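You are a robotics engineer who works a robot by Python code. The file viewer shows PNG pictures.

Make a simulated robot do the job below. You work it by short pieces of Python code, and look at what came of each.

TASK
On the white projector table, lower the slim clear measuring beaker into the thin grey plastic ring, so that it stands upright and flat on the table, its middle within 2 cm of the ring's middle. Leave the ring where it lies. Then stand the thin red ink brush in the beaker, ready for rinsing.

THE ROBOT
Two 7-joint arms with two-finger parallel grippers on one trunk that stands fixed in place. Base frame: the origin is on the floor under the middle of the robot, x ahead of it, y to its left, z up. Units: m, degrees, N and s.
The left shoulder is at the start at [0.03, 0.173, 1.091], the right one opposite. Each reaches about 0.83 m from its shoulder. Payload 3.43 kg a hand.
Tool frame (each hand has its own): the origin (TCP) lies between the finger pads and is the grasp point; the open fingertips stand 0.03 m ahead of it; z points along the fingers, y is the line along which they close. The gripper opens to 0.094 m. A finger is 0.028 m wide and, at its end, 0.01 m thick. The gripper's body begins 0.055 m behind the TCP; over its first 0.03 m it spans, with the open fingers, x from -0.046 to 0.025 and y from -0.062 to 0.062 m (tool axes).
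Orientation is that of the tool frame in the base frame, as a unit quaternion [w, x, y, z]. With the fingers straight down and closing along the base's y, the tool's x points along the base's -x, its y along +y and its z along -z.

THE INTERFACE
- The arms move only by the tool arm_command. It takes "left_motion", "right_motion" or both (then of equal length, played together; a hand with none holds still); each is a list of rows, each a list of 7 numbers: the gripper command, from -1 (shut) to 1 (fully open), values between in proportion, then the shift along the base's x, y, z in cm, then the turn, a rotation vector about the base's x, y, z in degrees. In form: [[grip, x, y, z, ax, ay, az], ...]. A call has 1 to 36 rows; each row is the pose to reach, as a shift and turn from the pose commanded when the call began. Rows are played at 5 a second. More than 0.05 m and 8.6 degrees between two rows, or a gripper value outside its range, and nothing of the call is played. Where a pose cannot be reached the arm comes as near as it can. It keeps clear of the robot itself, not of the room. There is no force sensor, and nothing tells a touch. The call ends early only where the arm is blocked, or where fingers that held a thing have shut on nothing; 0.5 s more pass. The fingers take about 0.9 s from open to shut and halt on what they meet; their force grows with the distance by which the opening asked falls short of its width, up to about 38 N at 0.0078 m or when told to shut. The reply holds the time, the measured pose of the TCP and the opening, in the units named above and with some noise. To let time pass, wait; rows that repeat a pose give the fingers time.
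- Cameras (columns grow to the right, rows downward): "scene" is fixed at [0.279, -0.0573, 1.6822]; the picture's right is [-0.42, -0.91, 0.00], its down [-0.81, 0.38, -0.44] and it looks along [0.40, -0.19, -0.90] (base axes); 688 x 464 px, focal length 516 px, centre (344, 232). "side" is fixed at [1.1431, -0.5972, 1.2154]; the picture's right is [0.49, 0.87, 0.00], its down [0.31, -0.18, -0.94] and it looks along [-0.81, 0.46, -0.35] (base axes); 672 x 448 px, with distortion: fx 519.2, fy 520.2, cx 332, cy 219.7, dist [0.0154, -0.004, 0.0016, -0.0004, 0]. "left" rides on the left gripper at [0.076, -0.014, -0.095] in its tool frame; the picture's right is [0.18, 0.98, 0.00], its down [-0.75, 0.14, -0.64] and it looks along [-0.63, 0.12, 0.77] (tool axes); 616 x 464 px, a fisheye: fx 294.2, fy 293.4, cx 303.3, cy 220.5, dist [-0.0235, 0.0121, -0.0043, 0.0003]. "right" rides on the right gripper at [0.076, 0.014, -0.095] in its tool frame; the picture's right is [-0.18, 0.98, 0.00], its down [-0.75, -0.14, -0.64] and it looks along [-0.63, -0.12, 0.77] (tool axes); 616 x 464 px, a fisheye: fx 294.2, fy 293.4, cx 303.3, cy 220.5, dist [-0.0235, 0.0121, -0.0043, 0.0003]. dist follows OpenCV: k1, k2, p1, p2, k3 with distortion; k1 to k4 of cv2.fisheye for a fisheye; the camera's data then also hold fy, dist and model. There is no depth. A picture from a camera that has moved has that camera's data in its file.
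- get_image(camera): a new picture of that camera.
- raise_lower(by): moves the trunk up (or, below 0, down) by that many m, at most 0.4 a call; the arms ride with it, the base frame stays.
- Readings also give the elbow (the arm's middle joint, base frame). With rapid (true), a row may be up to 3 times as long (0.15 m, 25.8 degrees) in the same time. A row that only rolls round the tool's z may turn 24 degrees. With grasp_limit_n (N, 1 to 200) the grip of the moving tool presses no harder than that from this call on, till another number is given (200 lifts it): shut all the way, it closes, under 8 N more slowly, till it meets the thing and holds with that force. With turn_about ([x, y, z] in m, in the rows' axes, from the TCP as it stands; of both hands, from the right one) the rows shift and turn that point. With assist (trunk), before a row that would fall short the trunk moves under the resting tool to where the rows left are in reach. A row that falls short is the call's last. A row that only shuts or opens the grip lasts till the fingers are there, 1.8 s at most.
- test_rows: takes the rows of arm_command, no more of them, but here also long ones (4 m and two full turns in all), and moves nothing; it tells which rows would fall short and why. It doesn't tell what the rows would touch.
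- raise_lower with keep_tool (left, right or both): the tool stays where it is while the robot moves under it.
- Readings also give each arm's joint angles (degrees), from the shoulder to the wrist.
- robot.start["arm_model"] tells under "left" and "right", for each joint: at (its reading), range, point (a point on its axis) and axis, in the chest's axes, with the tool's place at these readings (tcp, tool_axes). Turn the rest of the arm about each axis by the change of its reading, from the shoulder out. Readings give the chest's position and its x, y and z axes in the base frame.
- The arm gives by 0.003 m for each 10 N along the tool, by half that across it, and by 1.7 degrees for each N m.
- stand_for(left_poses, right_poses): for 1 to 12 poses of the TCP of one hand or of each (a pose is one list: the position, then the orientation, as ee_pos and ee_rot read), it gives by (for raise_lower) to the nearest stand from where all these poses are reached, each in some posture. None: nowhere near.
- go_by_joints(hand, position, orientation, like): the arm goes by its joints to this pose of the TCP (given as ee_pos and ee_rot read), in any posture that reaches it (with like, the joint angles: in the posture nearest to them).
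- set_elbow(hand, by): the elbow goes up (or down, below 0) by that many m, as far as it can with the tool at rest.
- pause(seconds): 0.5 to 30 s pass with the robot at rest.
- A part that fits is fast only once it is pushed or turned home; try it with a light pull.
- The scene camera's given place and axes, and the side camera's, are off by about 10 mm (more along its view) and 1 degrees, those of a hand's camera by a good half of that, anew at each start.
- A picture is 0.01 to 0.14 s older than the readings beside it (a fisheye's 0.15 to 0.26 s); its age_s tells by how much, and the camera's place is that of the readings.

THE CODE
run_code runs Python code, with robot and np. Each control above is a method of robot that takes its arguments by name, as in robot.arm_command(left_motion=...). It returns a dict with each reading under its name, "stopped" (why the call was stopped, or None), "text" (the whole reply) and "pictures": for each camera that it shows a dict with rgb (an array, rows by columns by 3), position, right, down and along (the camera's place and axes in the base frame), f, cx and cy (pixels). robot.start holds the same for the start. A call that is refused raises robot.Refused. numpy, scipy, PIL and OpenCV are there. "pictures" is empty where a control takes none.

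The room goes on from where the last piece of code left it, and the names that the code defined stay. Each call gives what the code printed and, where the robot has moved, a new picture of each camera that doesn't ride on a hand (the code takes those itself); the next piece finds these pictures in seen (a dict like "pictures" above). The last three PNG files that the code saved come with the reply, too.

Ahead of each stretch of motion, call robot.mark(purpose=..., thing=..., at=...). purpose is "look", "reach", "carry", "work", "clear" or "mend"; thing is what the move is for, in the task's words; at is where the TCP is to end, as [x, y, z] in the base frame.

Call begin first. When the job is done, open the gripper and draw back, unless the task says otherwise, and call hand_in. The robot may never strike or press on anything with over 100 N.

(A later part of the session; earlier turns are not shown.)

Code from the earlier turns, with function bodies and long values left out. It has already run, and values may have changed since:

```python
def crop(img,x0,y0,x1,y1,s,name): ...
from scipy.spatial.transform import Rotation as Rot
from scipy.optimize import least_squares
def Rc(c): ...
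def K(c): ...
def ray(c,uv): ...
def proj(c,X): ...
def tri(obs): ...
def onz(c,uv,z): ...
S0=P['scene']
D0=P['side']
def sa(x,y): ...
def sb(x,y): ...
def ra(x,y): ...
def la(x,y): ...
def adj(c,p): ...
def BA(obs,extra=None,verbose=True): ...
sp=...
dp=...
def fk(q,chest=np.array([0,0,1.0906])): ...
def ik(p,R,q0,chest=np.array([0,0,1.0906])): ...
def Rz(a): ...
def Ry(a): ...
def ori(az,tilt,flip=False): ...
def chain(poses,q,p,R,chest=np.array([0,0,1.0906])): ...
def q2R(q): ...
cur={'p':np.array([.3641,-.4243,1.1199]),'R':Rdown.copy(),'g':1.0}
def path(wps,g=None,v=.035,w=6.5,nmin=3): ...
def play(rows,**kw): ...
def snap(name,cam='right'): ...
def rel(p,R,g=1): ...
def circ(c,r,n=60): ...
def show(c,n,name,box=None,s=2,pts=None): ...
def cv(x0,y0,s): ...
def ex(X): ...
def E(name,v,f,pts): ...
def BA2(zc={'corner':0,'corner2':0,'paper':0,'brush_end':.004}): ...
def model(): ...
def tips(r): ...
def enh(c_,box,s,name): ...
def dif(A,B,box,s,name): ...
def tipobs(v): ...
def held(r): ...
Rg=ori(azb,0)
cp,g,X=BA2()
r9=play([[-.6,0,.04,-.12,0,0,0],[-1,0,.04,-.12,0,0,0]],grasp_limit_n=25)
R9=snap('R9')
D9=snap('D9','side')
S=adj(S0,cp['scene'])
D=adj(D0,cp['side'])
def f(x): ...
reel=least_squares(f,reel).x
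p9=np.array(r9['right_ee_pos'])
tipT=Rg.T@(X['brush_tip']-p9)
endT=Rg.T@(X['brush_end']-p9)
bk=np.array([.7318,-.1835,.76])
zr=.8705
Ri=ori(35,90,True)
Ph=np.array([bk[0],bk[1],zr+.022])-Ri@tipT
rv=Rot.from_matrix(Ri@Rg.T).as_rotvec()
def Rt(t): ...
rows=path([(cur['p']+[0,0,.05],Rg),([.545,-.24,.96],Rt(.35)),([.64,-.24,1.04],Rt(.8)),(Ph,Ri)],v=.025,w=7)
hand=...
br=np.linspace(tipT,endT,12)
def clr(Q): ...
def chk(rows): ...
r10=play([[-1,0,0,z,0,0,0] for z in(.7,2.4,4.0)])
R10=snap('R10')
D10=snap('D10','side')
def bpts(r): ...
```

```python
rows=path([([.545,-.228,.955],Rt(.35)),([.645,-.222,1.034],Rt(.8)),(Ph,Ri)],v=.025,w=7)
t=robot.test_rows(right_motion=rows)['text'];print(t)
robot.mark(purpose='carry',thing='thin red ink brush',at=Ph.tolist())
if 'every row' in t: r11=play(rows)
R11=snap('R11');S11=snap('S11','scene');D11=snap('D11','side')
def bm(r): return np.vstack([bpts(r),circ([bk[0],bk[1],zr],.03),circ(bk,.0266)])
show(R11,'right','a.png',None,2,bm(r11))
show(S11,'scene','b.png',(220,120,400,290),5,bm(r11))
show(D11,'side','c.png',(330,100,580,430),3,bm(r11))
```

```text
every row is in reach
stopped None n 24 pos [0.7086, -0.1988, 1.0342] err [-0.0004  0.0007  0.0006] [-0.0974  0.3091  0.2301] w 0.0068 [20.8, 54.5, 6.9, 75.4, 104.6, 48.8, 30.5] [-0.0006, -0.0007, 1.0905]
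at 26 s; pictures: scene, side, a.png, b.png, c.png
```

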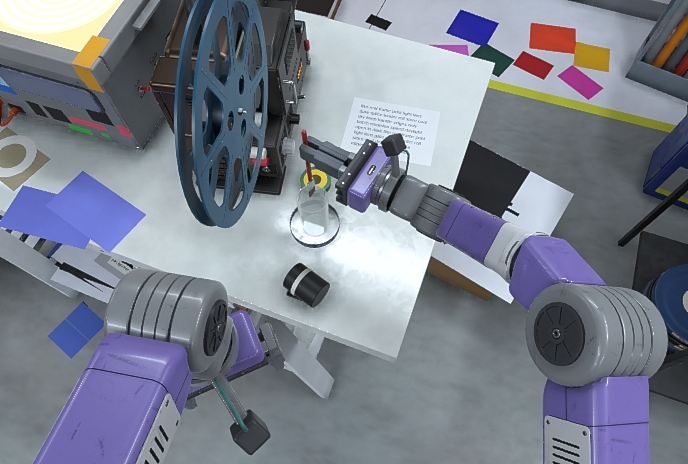

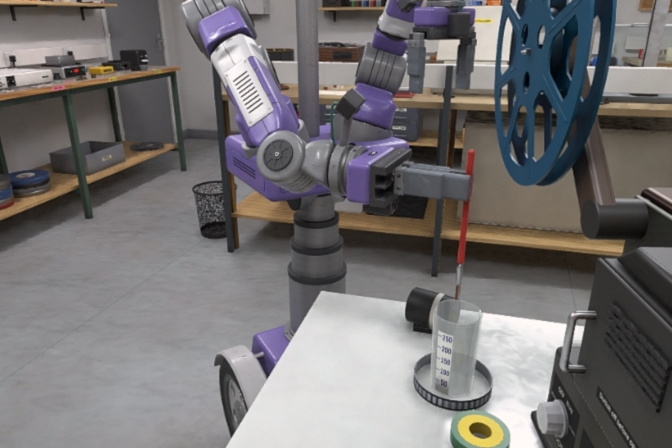

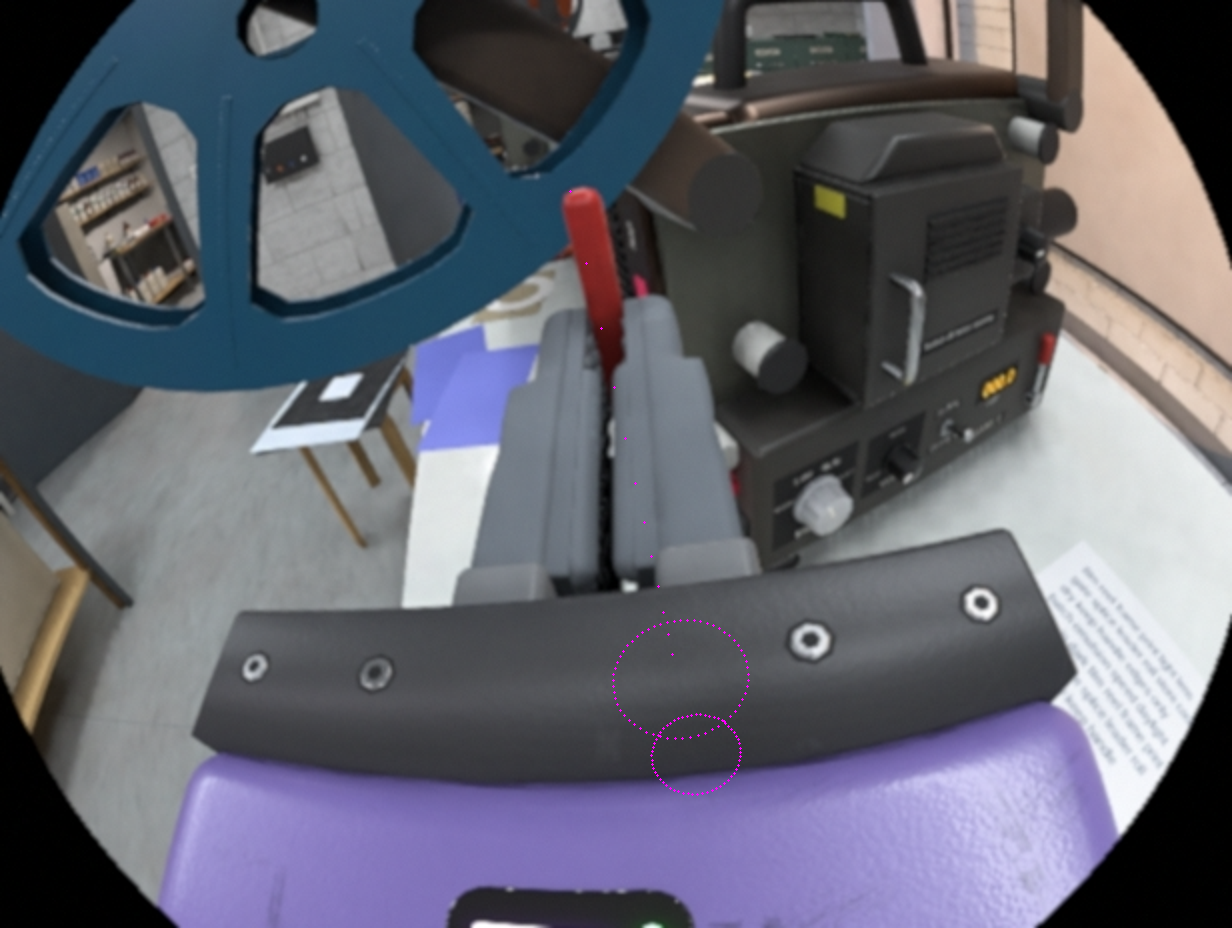

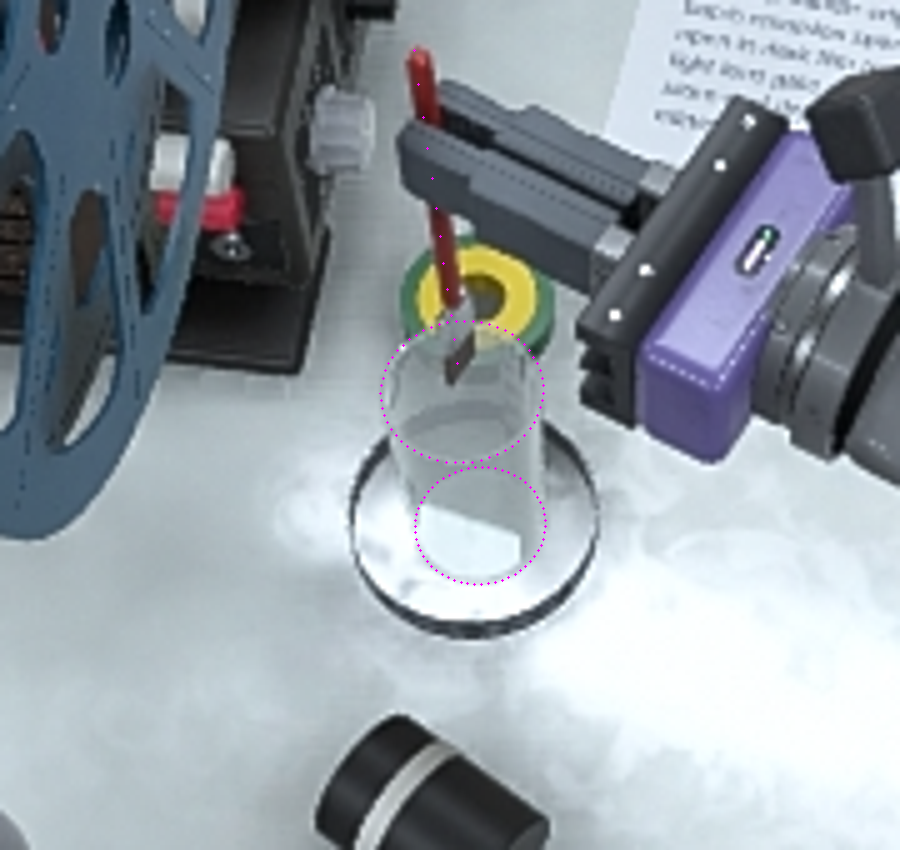

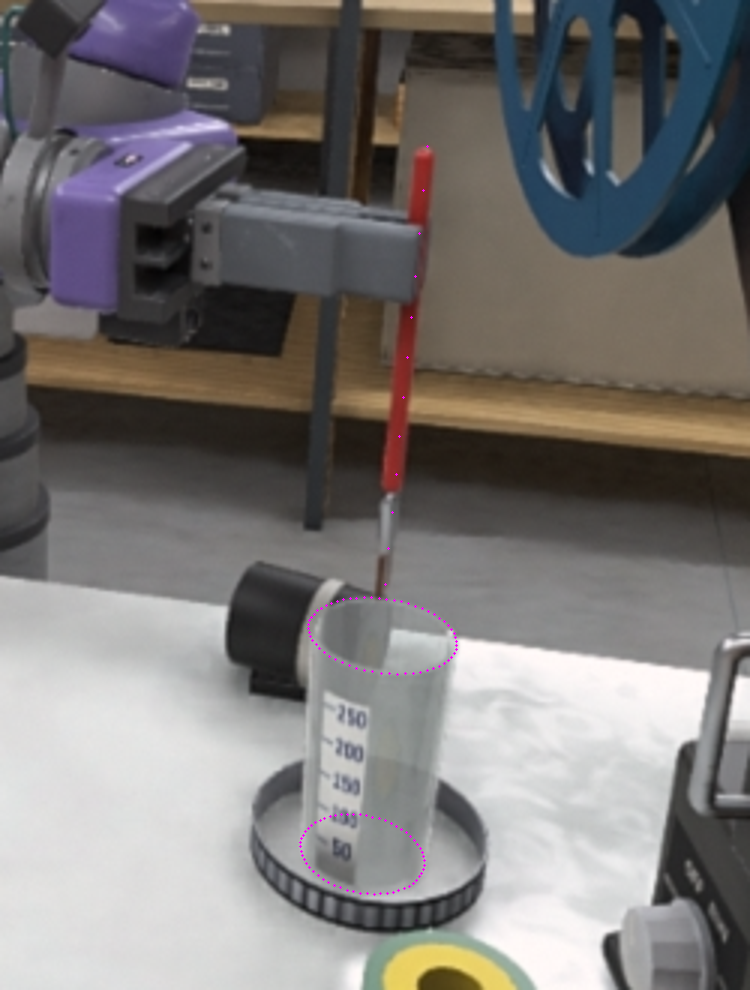

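```python
av=np.array([np.cos(np.radians(35)),np.sin(np.radians(35)),0])
def bp(off,z,lean):
    R=ori(35,90-lean,True);return np.array([bk[0],bk[1],z])+off*av-R@tipT,R
Pf,Rf=bp(-.014,.766,17)
rows=path([bp(0,.845,1),bp(-.008,.795,10),(Pf,Rf)],v=.02,w=3)
chk(rows);t=robot.test_rows(right_motion=rows)['text'];print(t)
robot.mark(purpose='carry',thing='thin red ink brush',at=Pf.tolist())
if 'every row' in t: r12=play(rows)
R12=snap('R12');S12=snap('S12','scene');D12=snap('D12','side')
show(R12,'right','a.png',None,2,bm(r12))
show(S12,'scene','b.png',(250,140,400,290),6,bm(r12))
show(D12,'side','c.png',(380,220,540,430),5,bm(r12))
```

```text
[ 0.709 -0.199  1.028] tip [ 0.732 -0.183  0.887] hand [0.065 0.134 0.155 0.222] brush [0.067 0.016 0.121 0.127]
[ 0.709 -0.199  1.013] tip [ 0.732 -0.183  0.872] hand [0.067 0.123 0.142 0.208] brush [0.066 0.002 0.113 0.112]
[ 0.71  -0.198  0.994] tip [ 0.732 -0.183  0.853] hand [0.073 0.108 0.124 0.189] brush [0.065 0.    0.104 0.093]
[ 0.712 -0.197  0.976] tip [ 0.731 -0.184  0.835] hand [0.083 0.096 0.109 0.172] brush [0.064 0.    0.097 0.075]
[ 0.716 -0.194  0.96 ] tip [ 0.729 -0.185  0.817] hand [0.093 0.086 0.096 0.159] brush [0.064 0.    0.091 0.057]
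[ 0.721 -0.191  0.945] tip [ 0.726 -0.187  0.801] hand [0.104 0.07  0.086 0.148] brush [0.069 0.    0.087 0.041]
[ 0.725 -0.188  0.931] tip [ 0.724 -0.189  0.787] hand [0.111 0.055 0.076 0.137] brush [0.078 0.    0.085 0.027]
[ 0.729 -0.185  0.918] tip [ 0.722 -0.19   0.775] hand [0.112 0.04  0.068 0.128] brush [0.088 0.    0.085 0.015]
[ 0.731 -0.184  0.911] tip [ 0.721 -0.191  0.768] hand [0.112 0.032 0.063 0.123] brush [0.095 0.    0.085 0.008]
[ 0.732 -0.183  0.909] tip [ 0.72  -0.192  0.766] hand [0.112 0.03  0.062 0.121] brush [0.097 0.    0.085 0.006]
every row is in reach
stopped None n 10 pos [0.7334, -0.1834, 0.9103] err [ 0.0011 -0.0002  0.0012] [-0.3102  0.1233 -0.0201] w 0.0068 [16.0, 67.5, 0.0, 61.9, 94.2, 37.9, 41.9] [-0.0006, -0.0007, 1.0905]
at 29 s; pictures: scene, side, a.png, b.png, c.png
```

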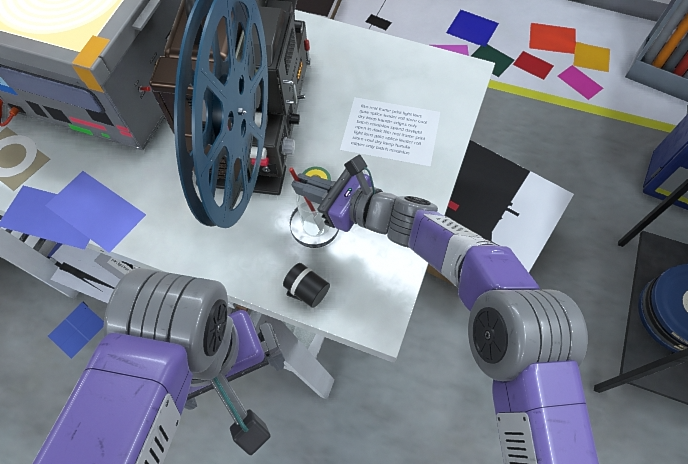

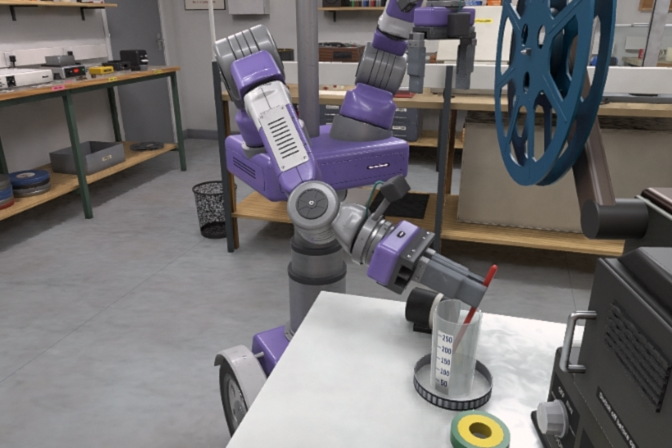

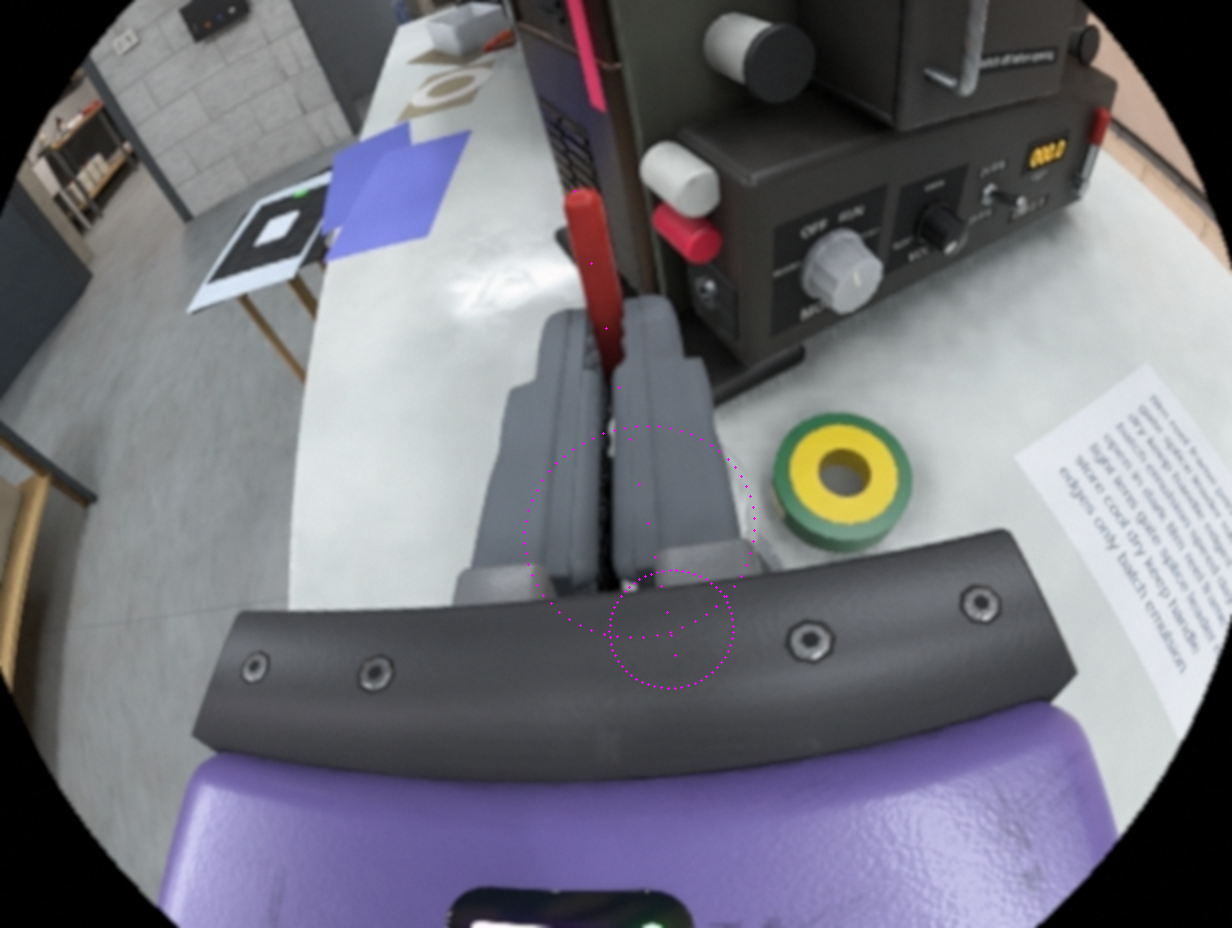

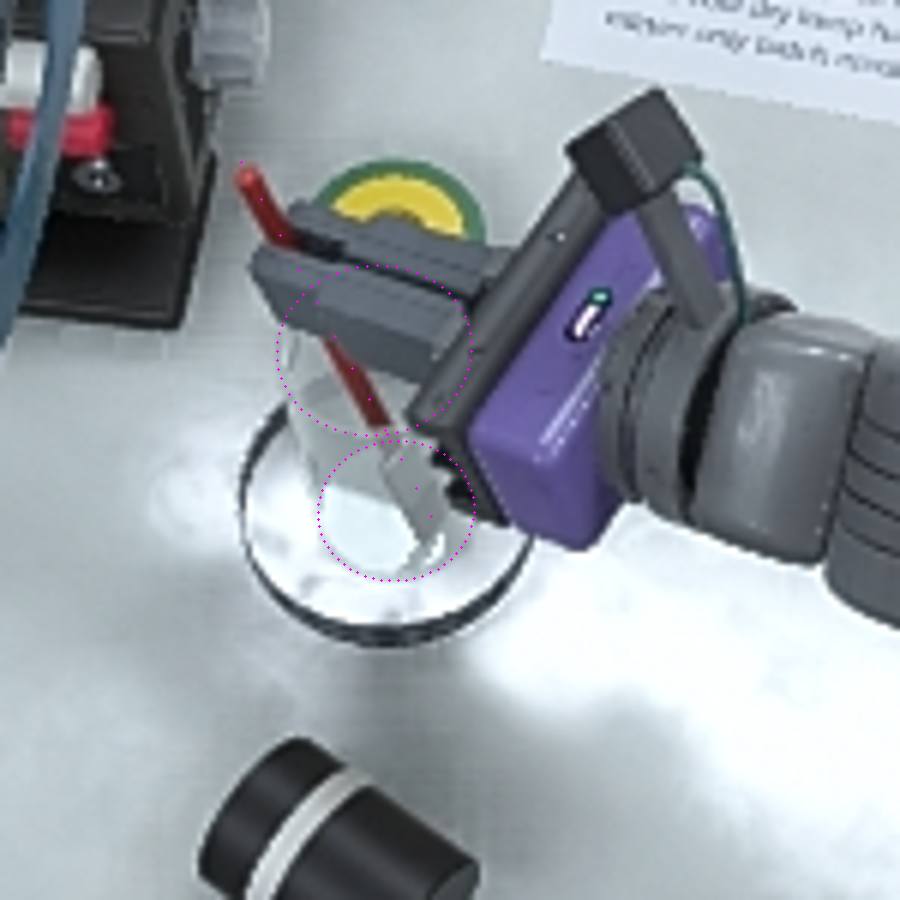

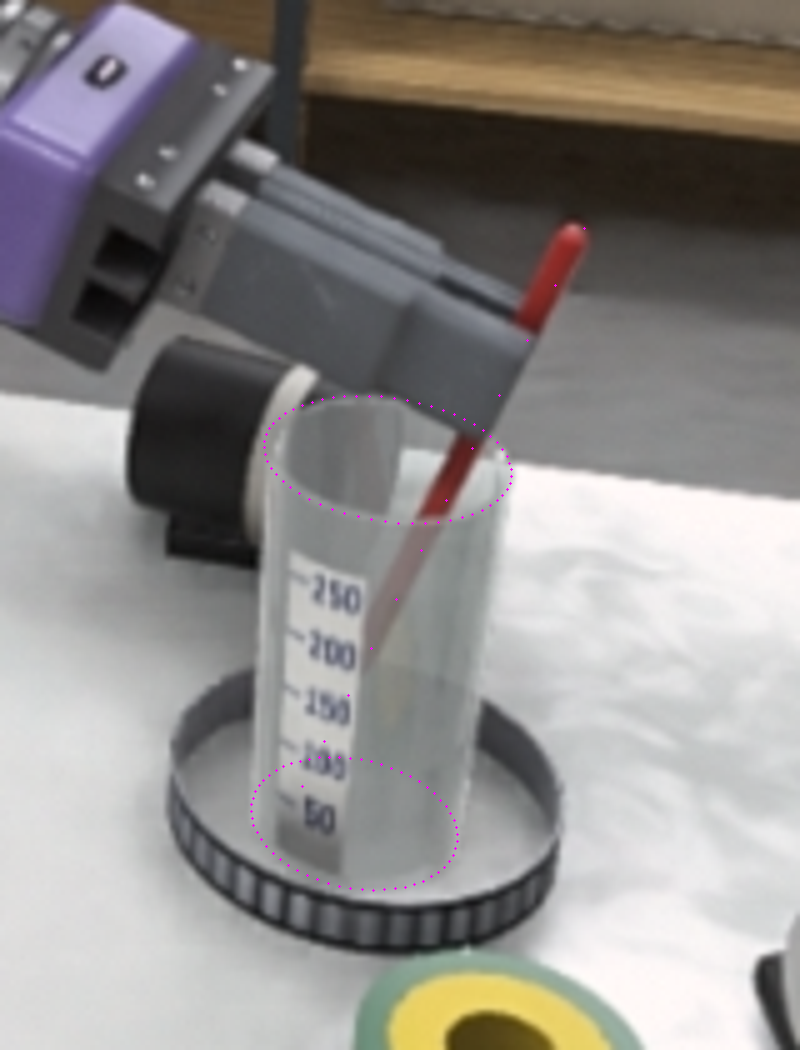

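```python
out=cur['p']-.15*Rf[:,2]+[0,0,.04]
rows=[[-.3,0,0,0,0,0,0]];cur['g']=-.3
rows+=path([(cur['p']-.05*Rf[:,2]+[0,0,.005],Rf),(out,Rf)],g=1,v=.028)
t=robot.test_rows(right_motion=rows)['text'];print(t)
robot.mark(purpose='clear',thing='thin red ink brush',at=out.tolist())
r13=play(rows)
import time;time.sleep(2)
R13=snap('R13');S13=snap('S13','scene');D13=snap('D13','side')
M=np.vstack([circ([bk[0],bk[1],zr],.03),circ(bk,.0266),circ([g[1],g[2],g[0]+g[4]],g[3])])
show(R13,'right','a.png',None,2,M)
dif(S0,S13,(260,130,420,320),3,'b.png')
show(D13,'side','c.png',(380,220,540,448),5,M)
```

```text
every row is in reach
stopped None n 9 pos [0.6153, -0.2657, 0.993] err [ 0.0005 -0.0003  0.0001] [-0.35   -0.0573 -0.0779] w 0.0942 [24.1, 40.5, -2.2, 94.7, 94.8, 46.6, 33.7] [-0.0006, -0.0008, 1.0907]
at 32 s; pictures: scene, side, a.png, b.png, c.png
```

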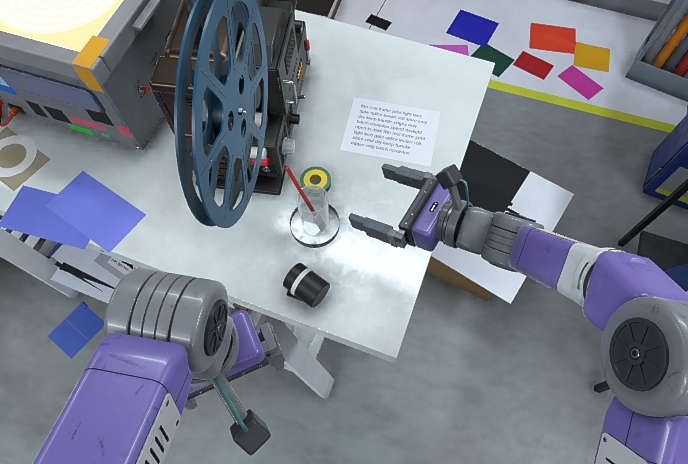

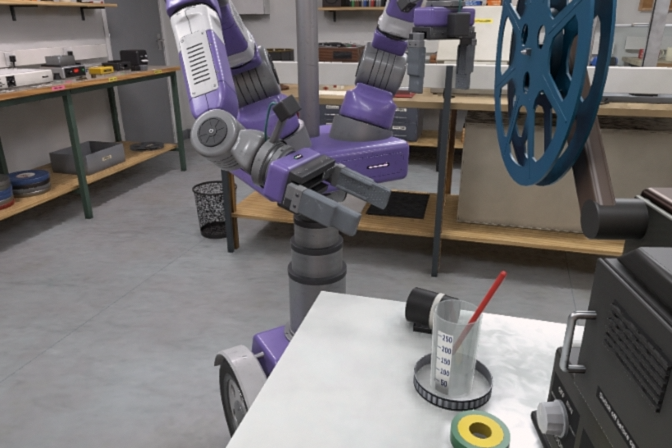

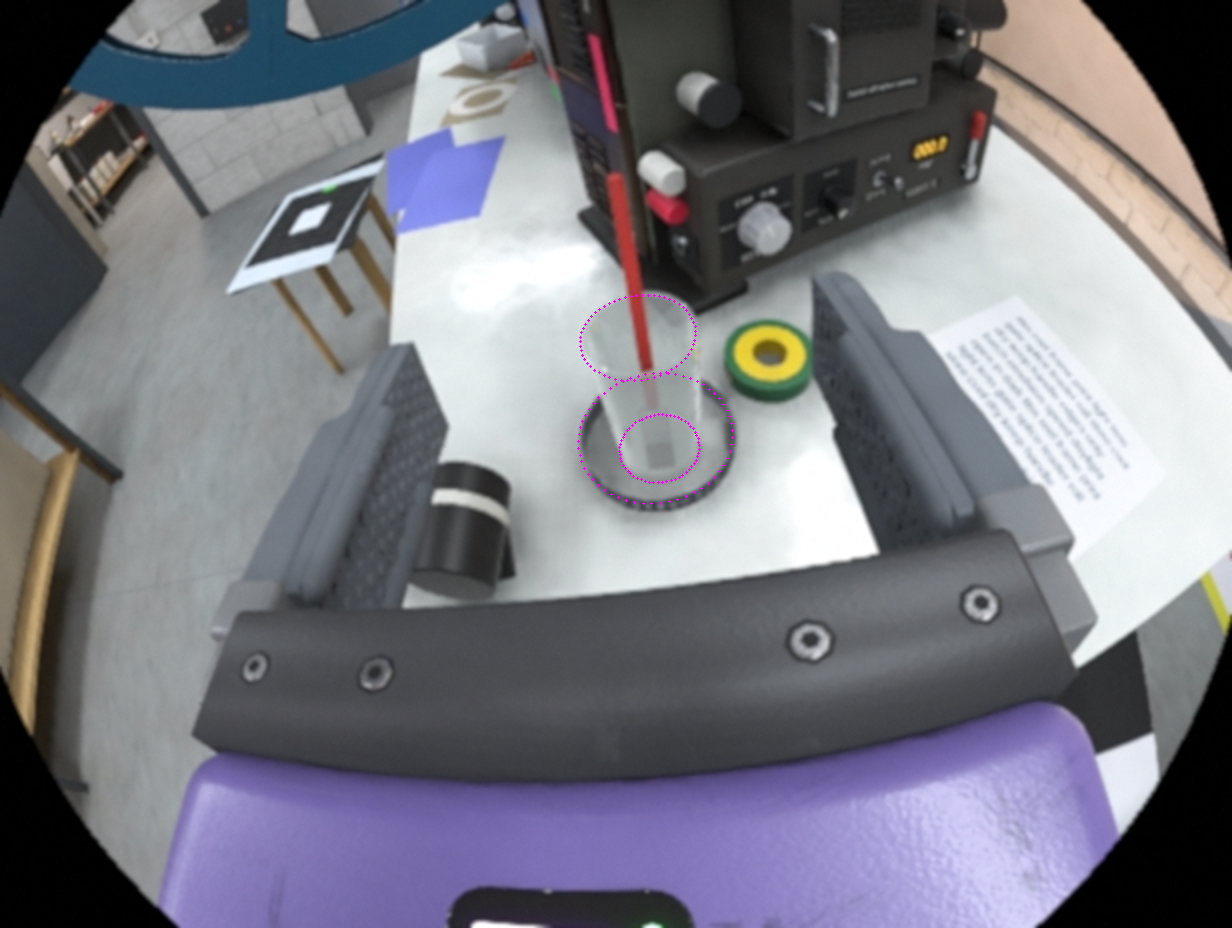

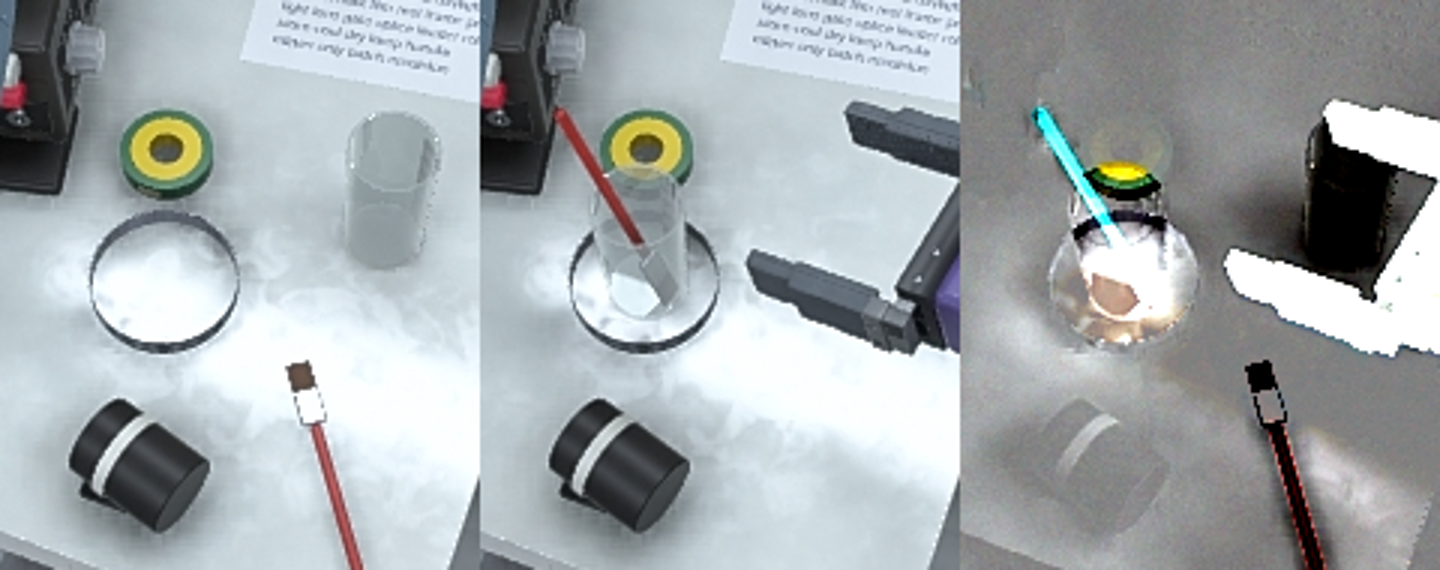

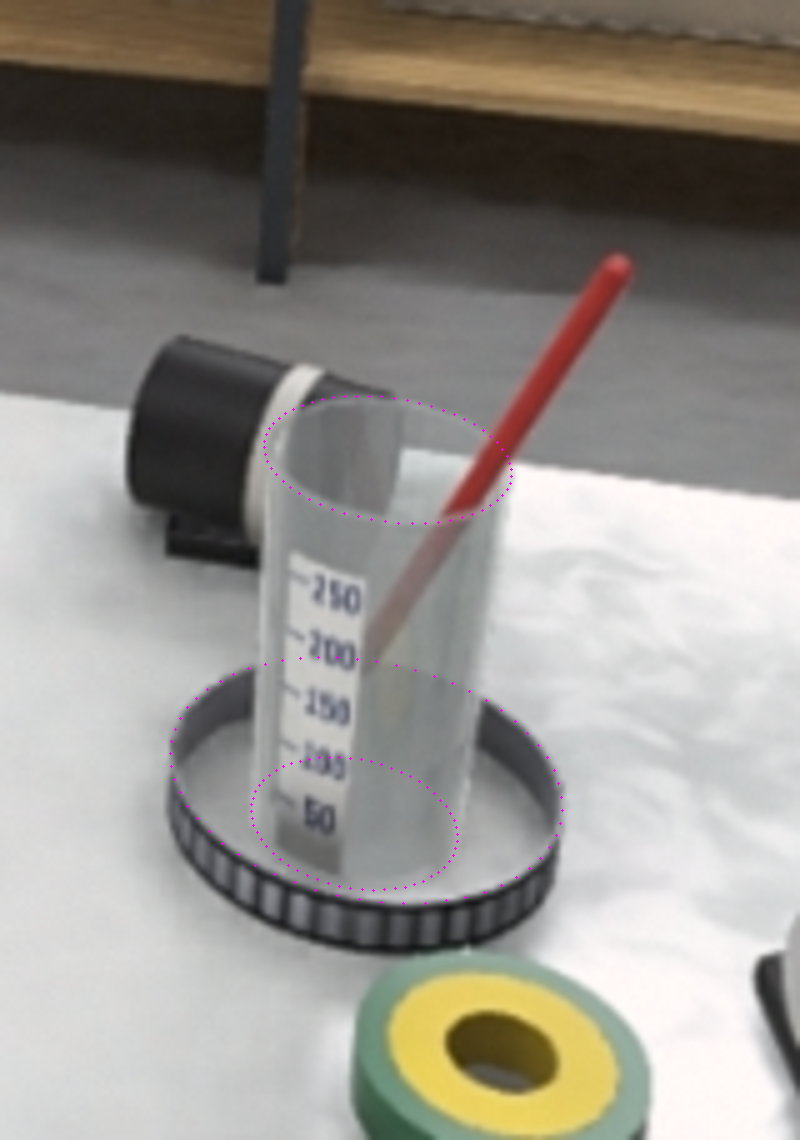

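Request:
hand_in()

```text
Handed in.
```

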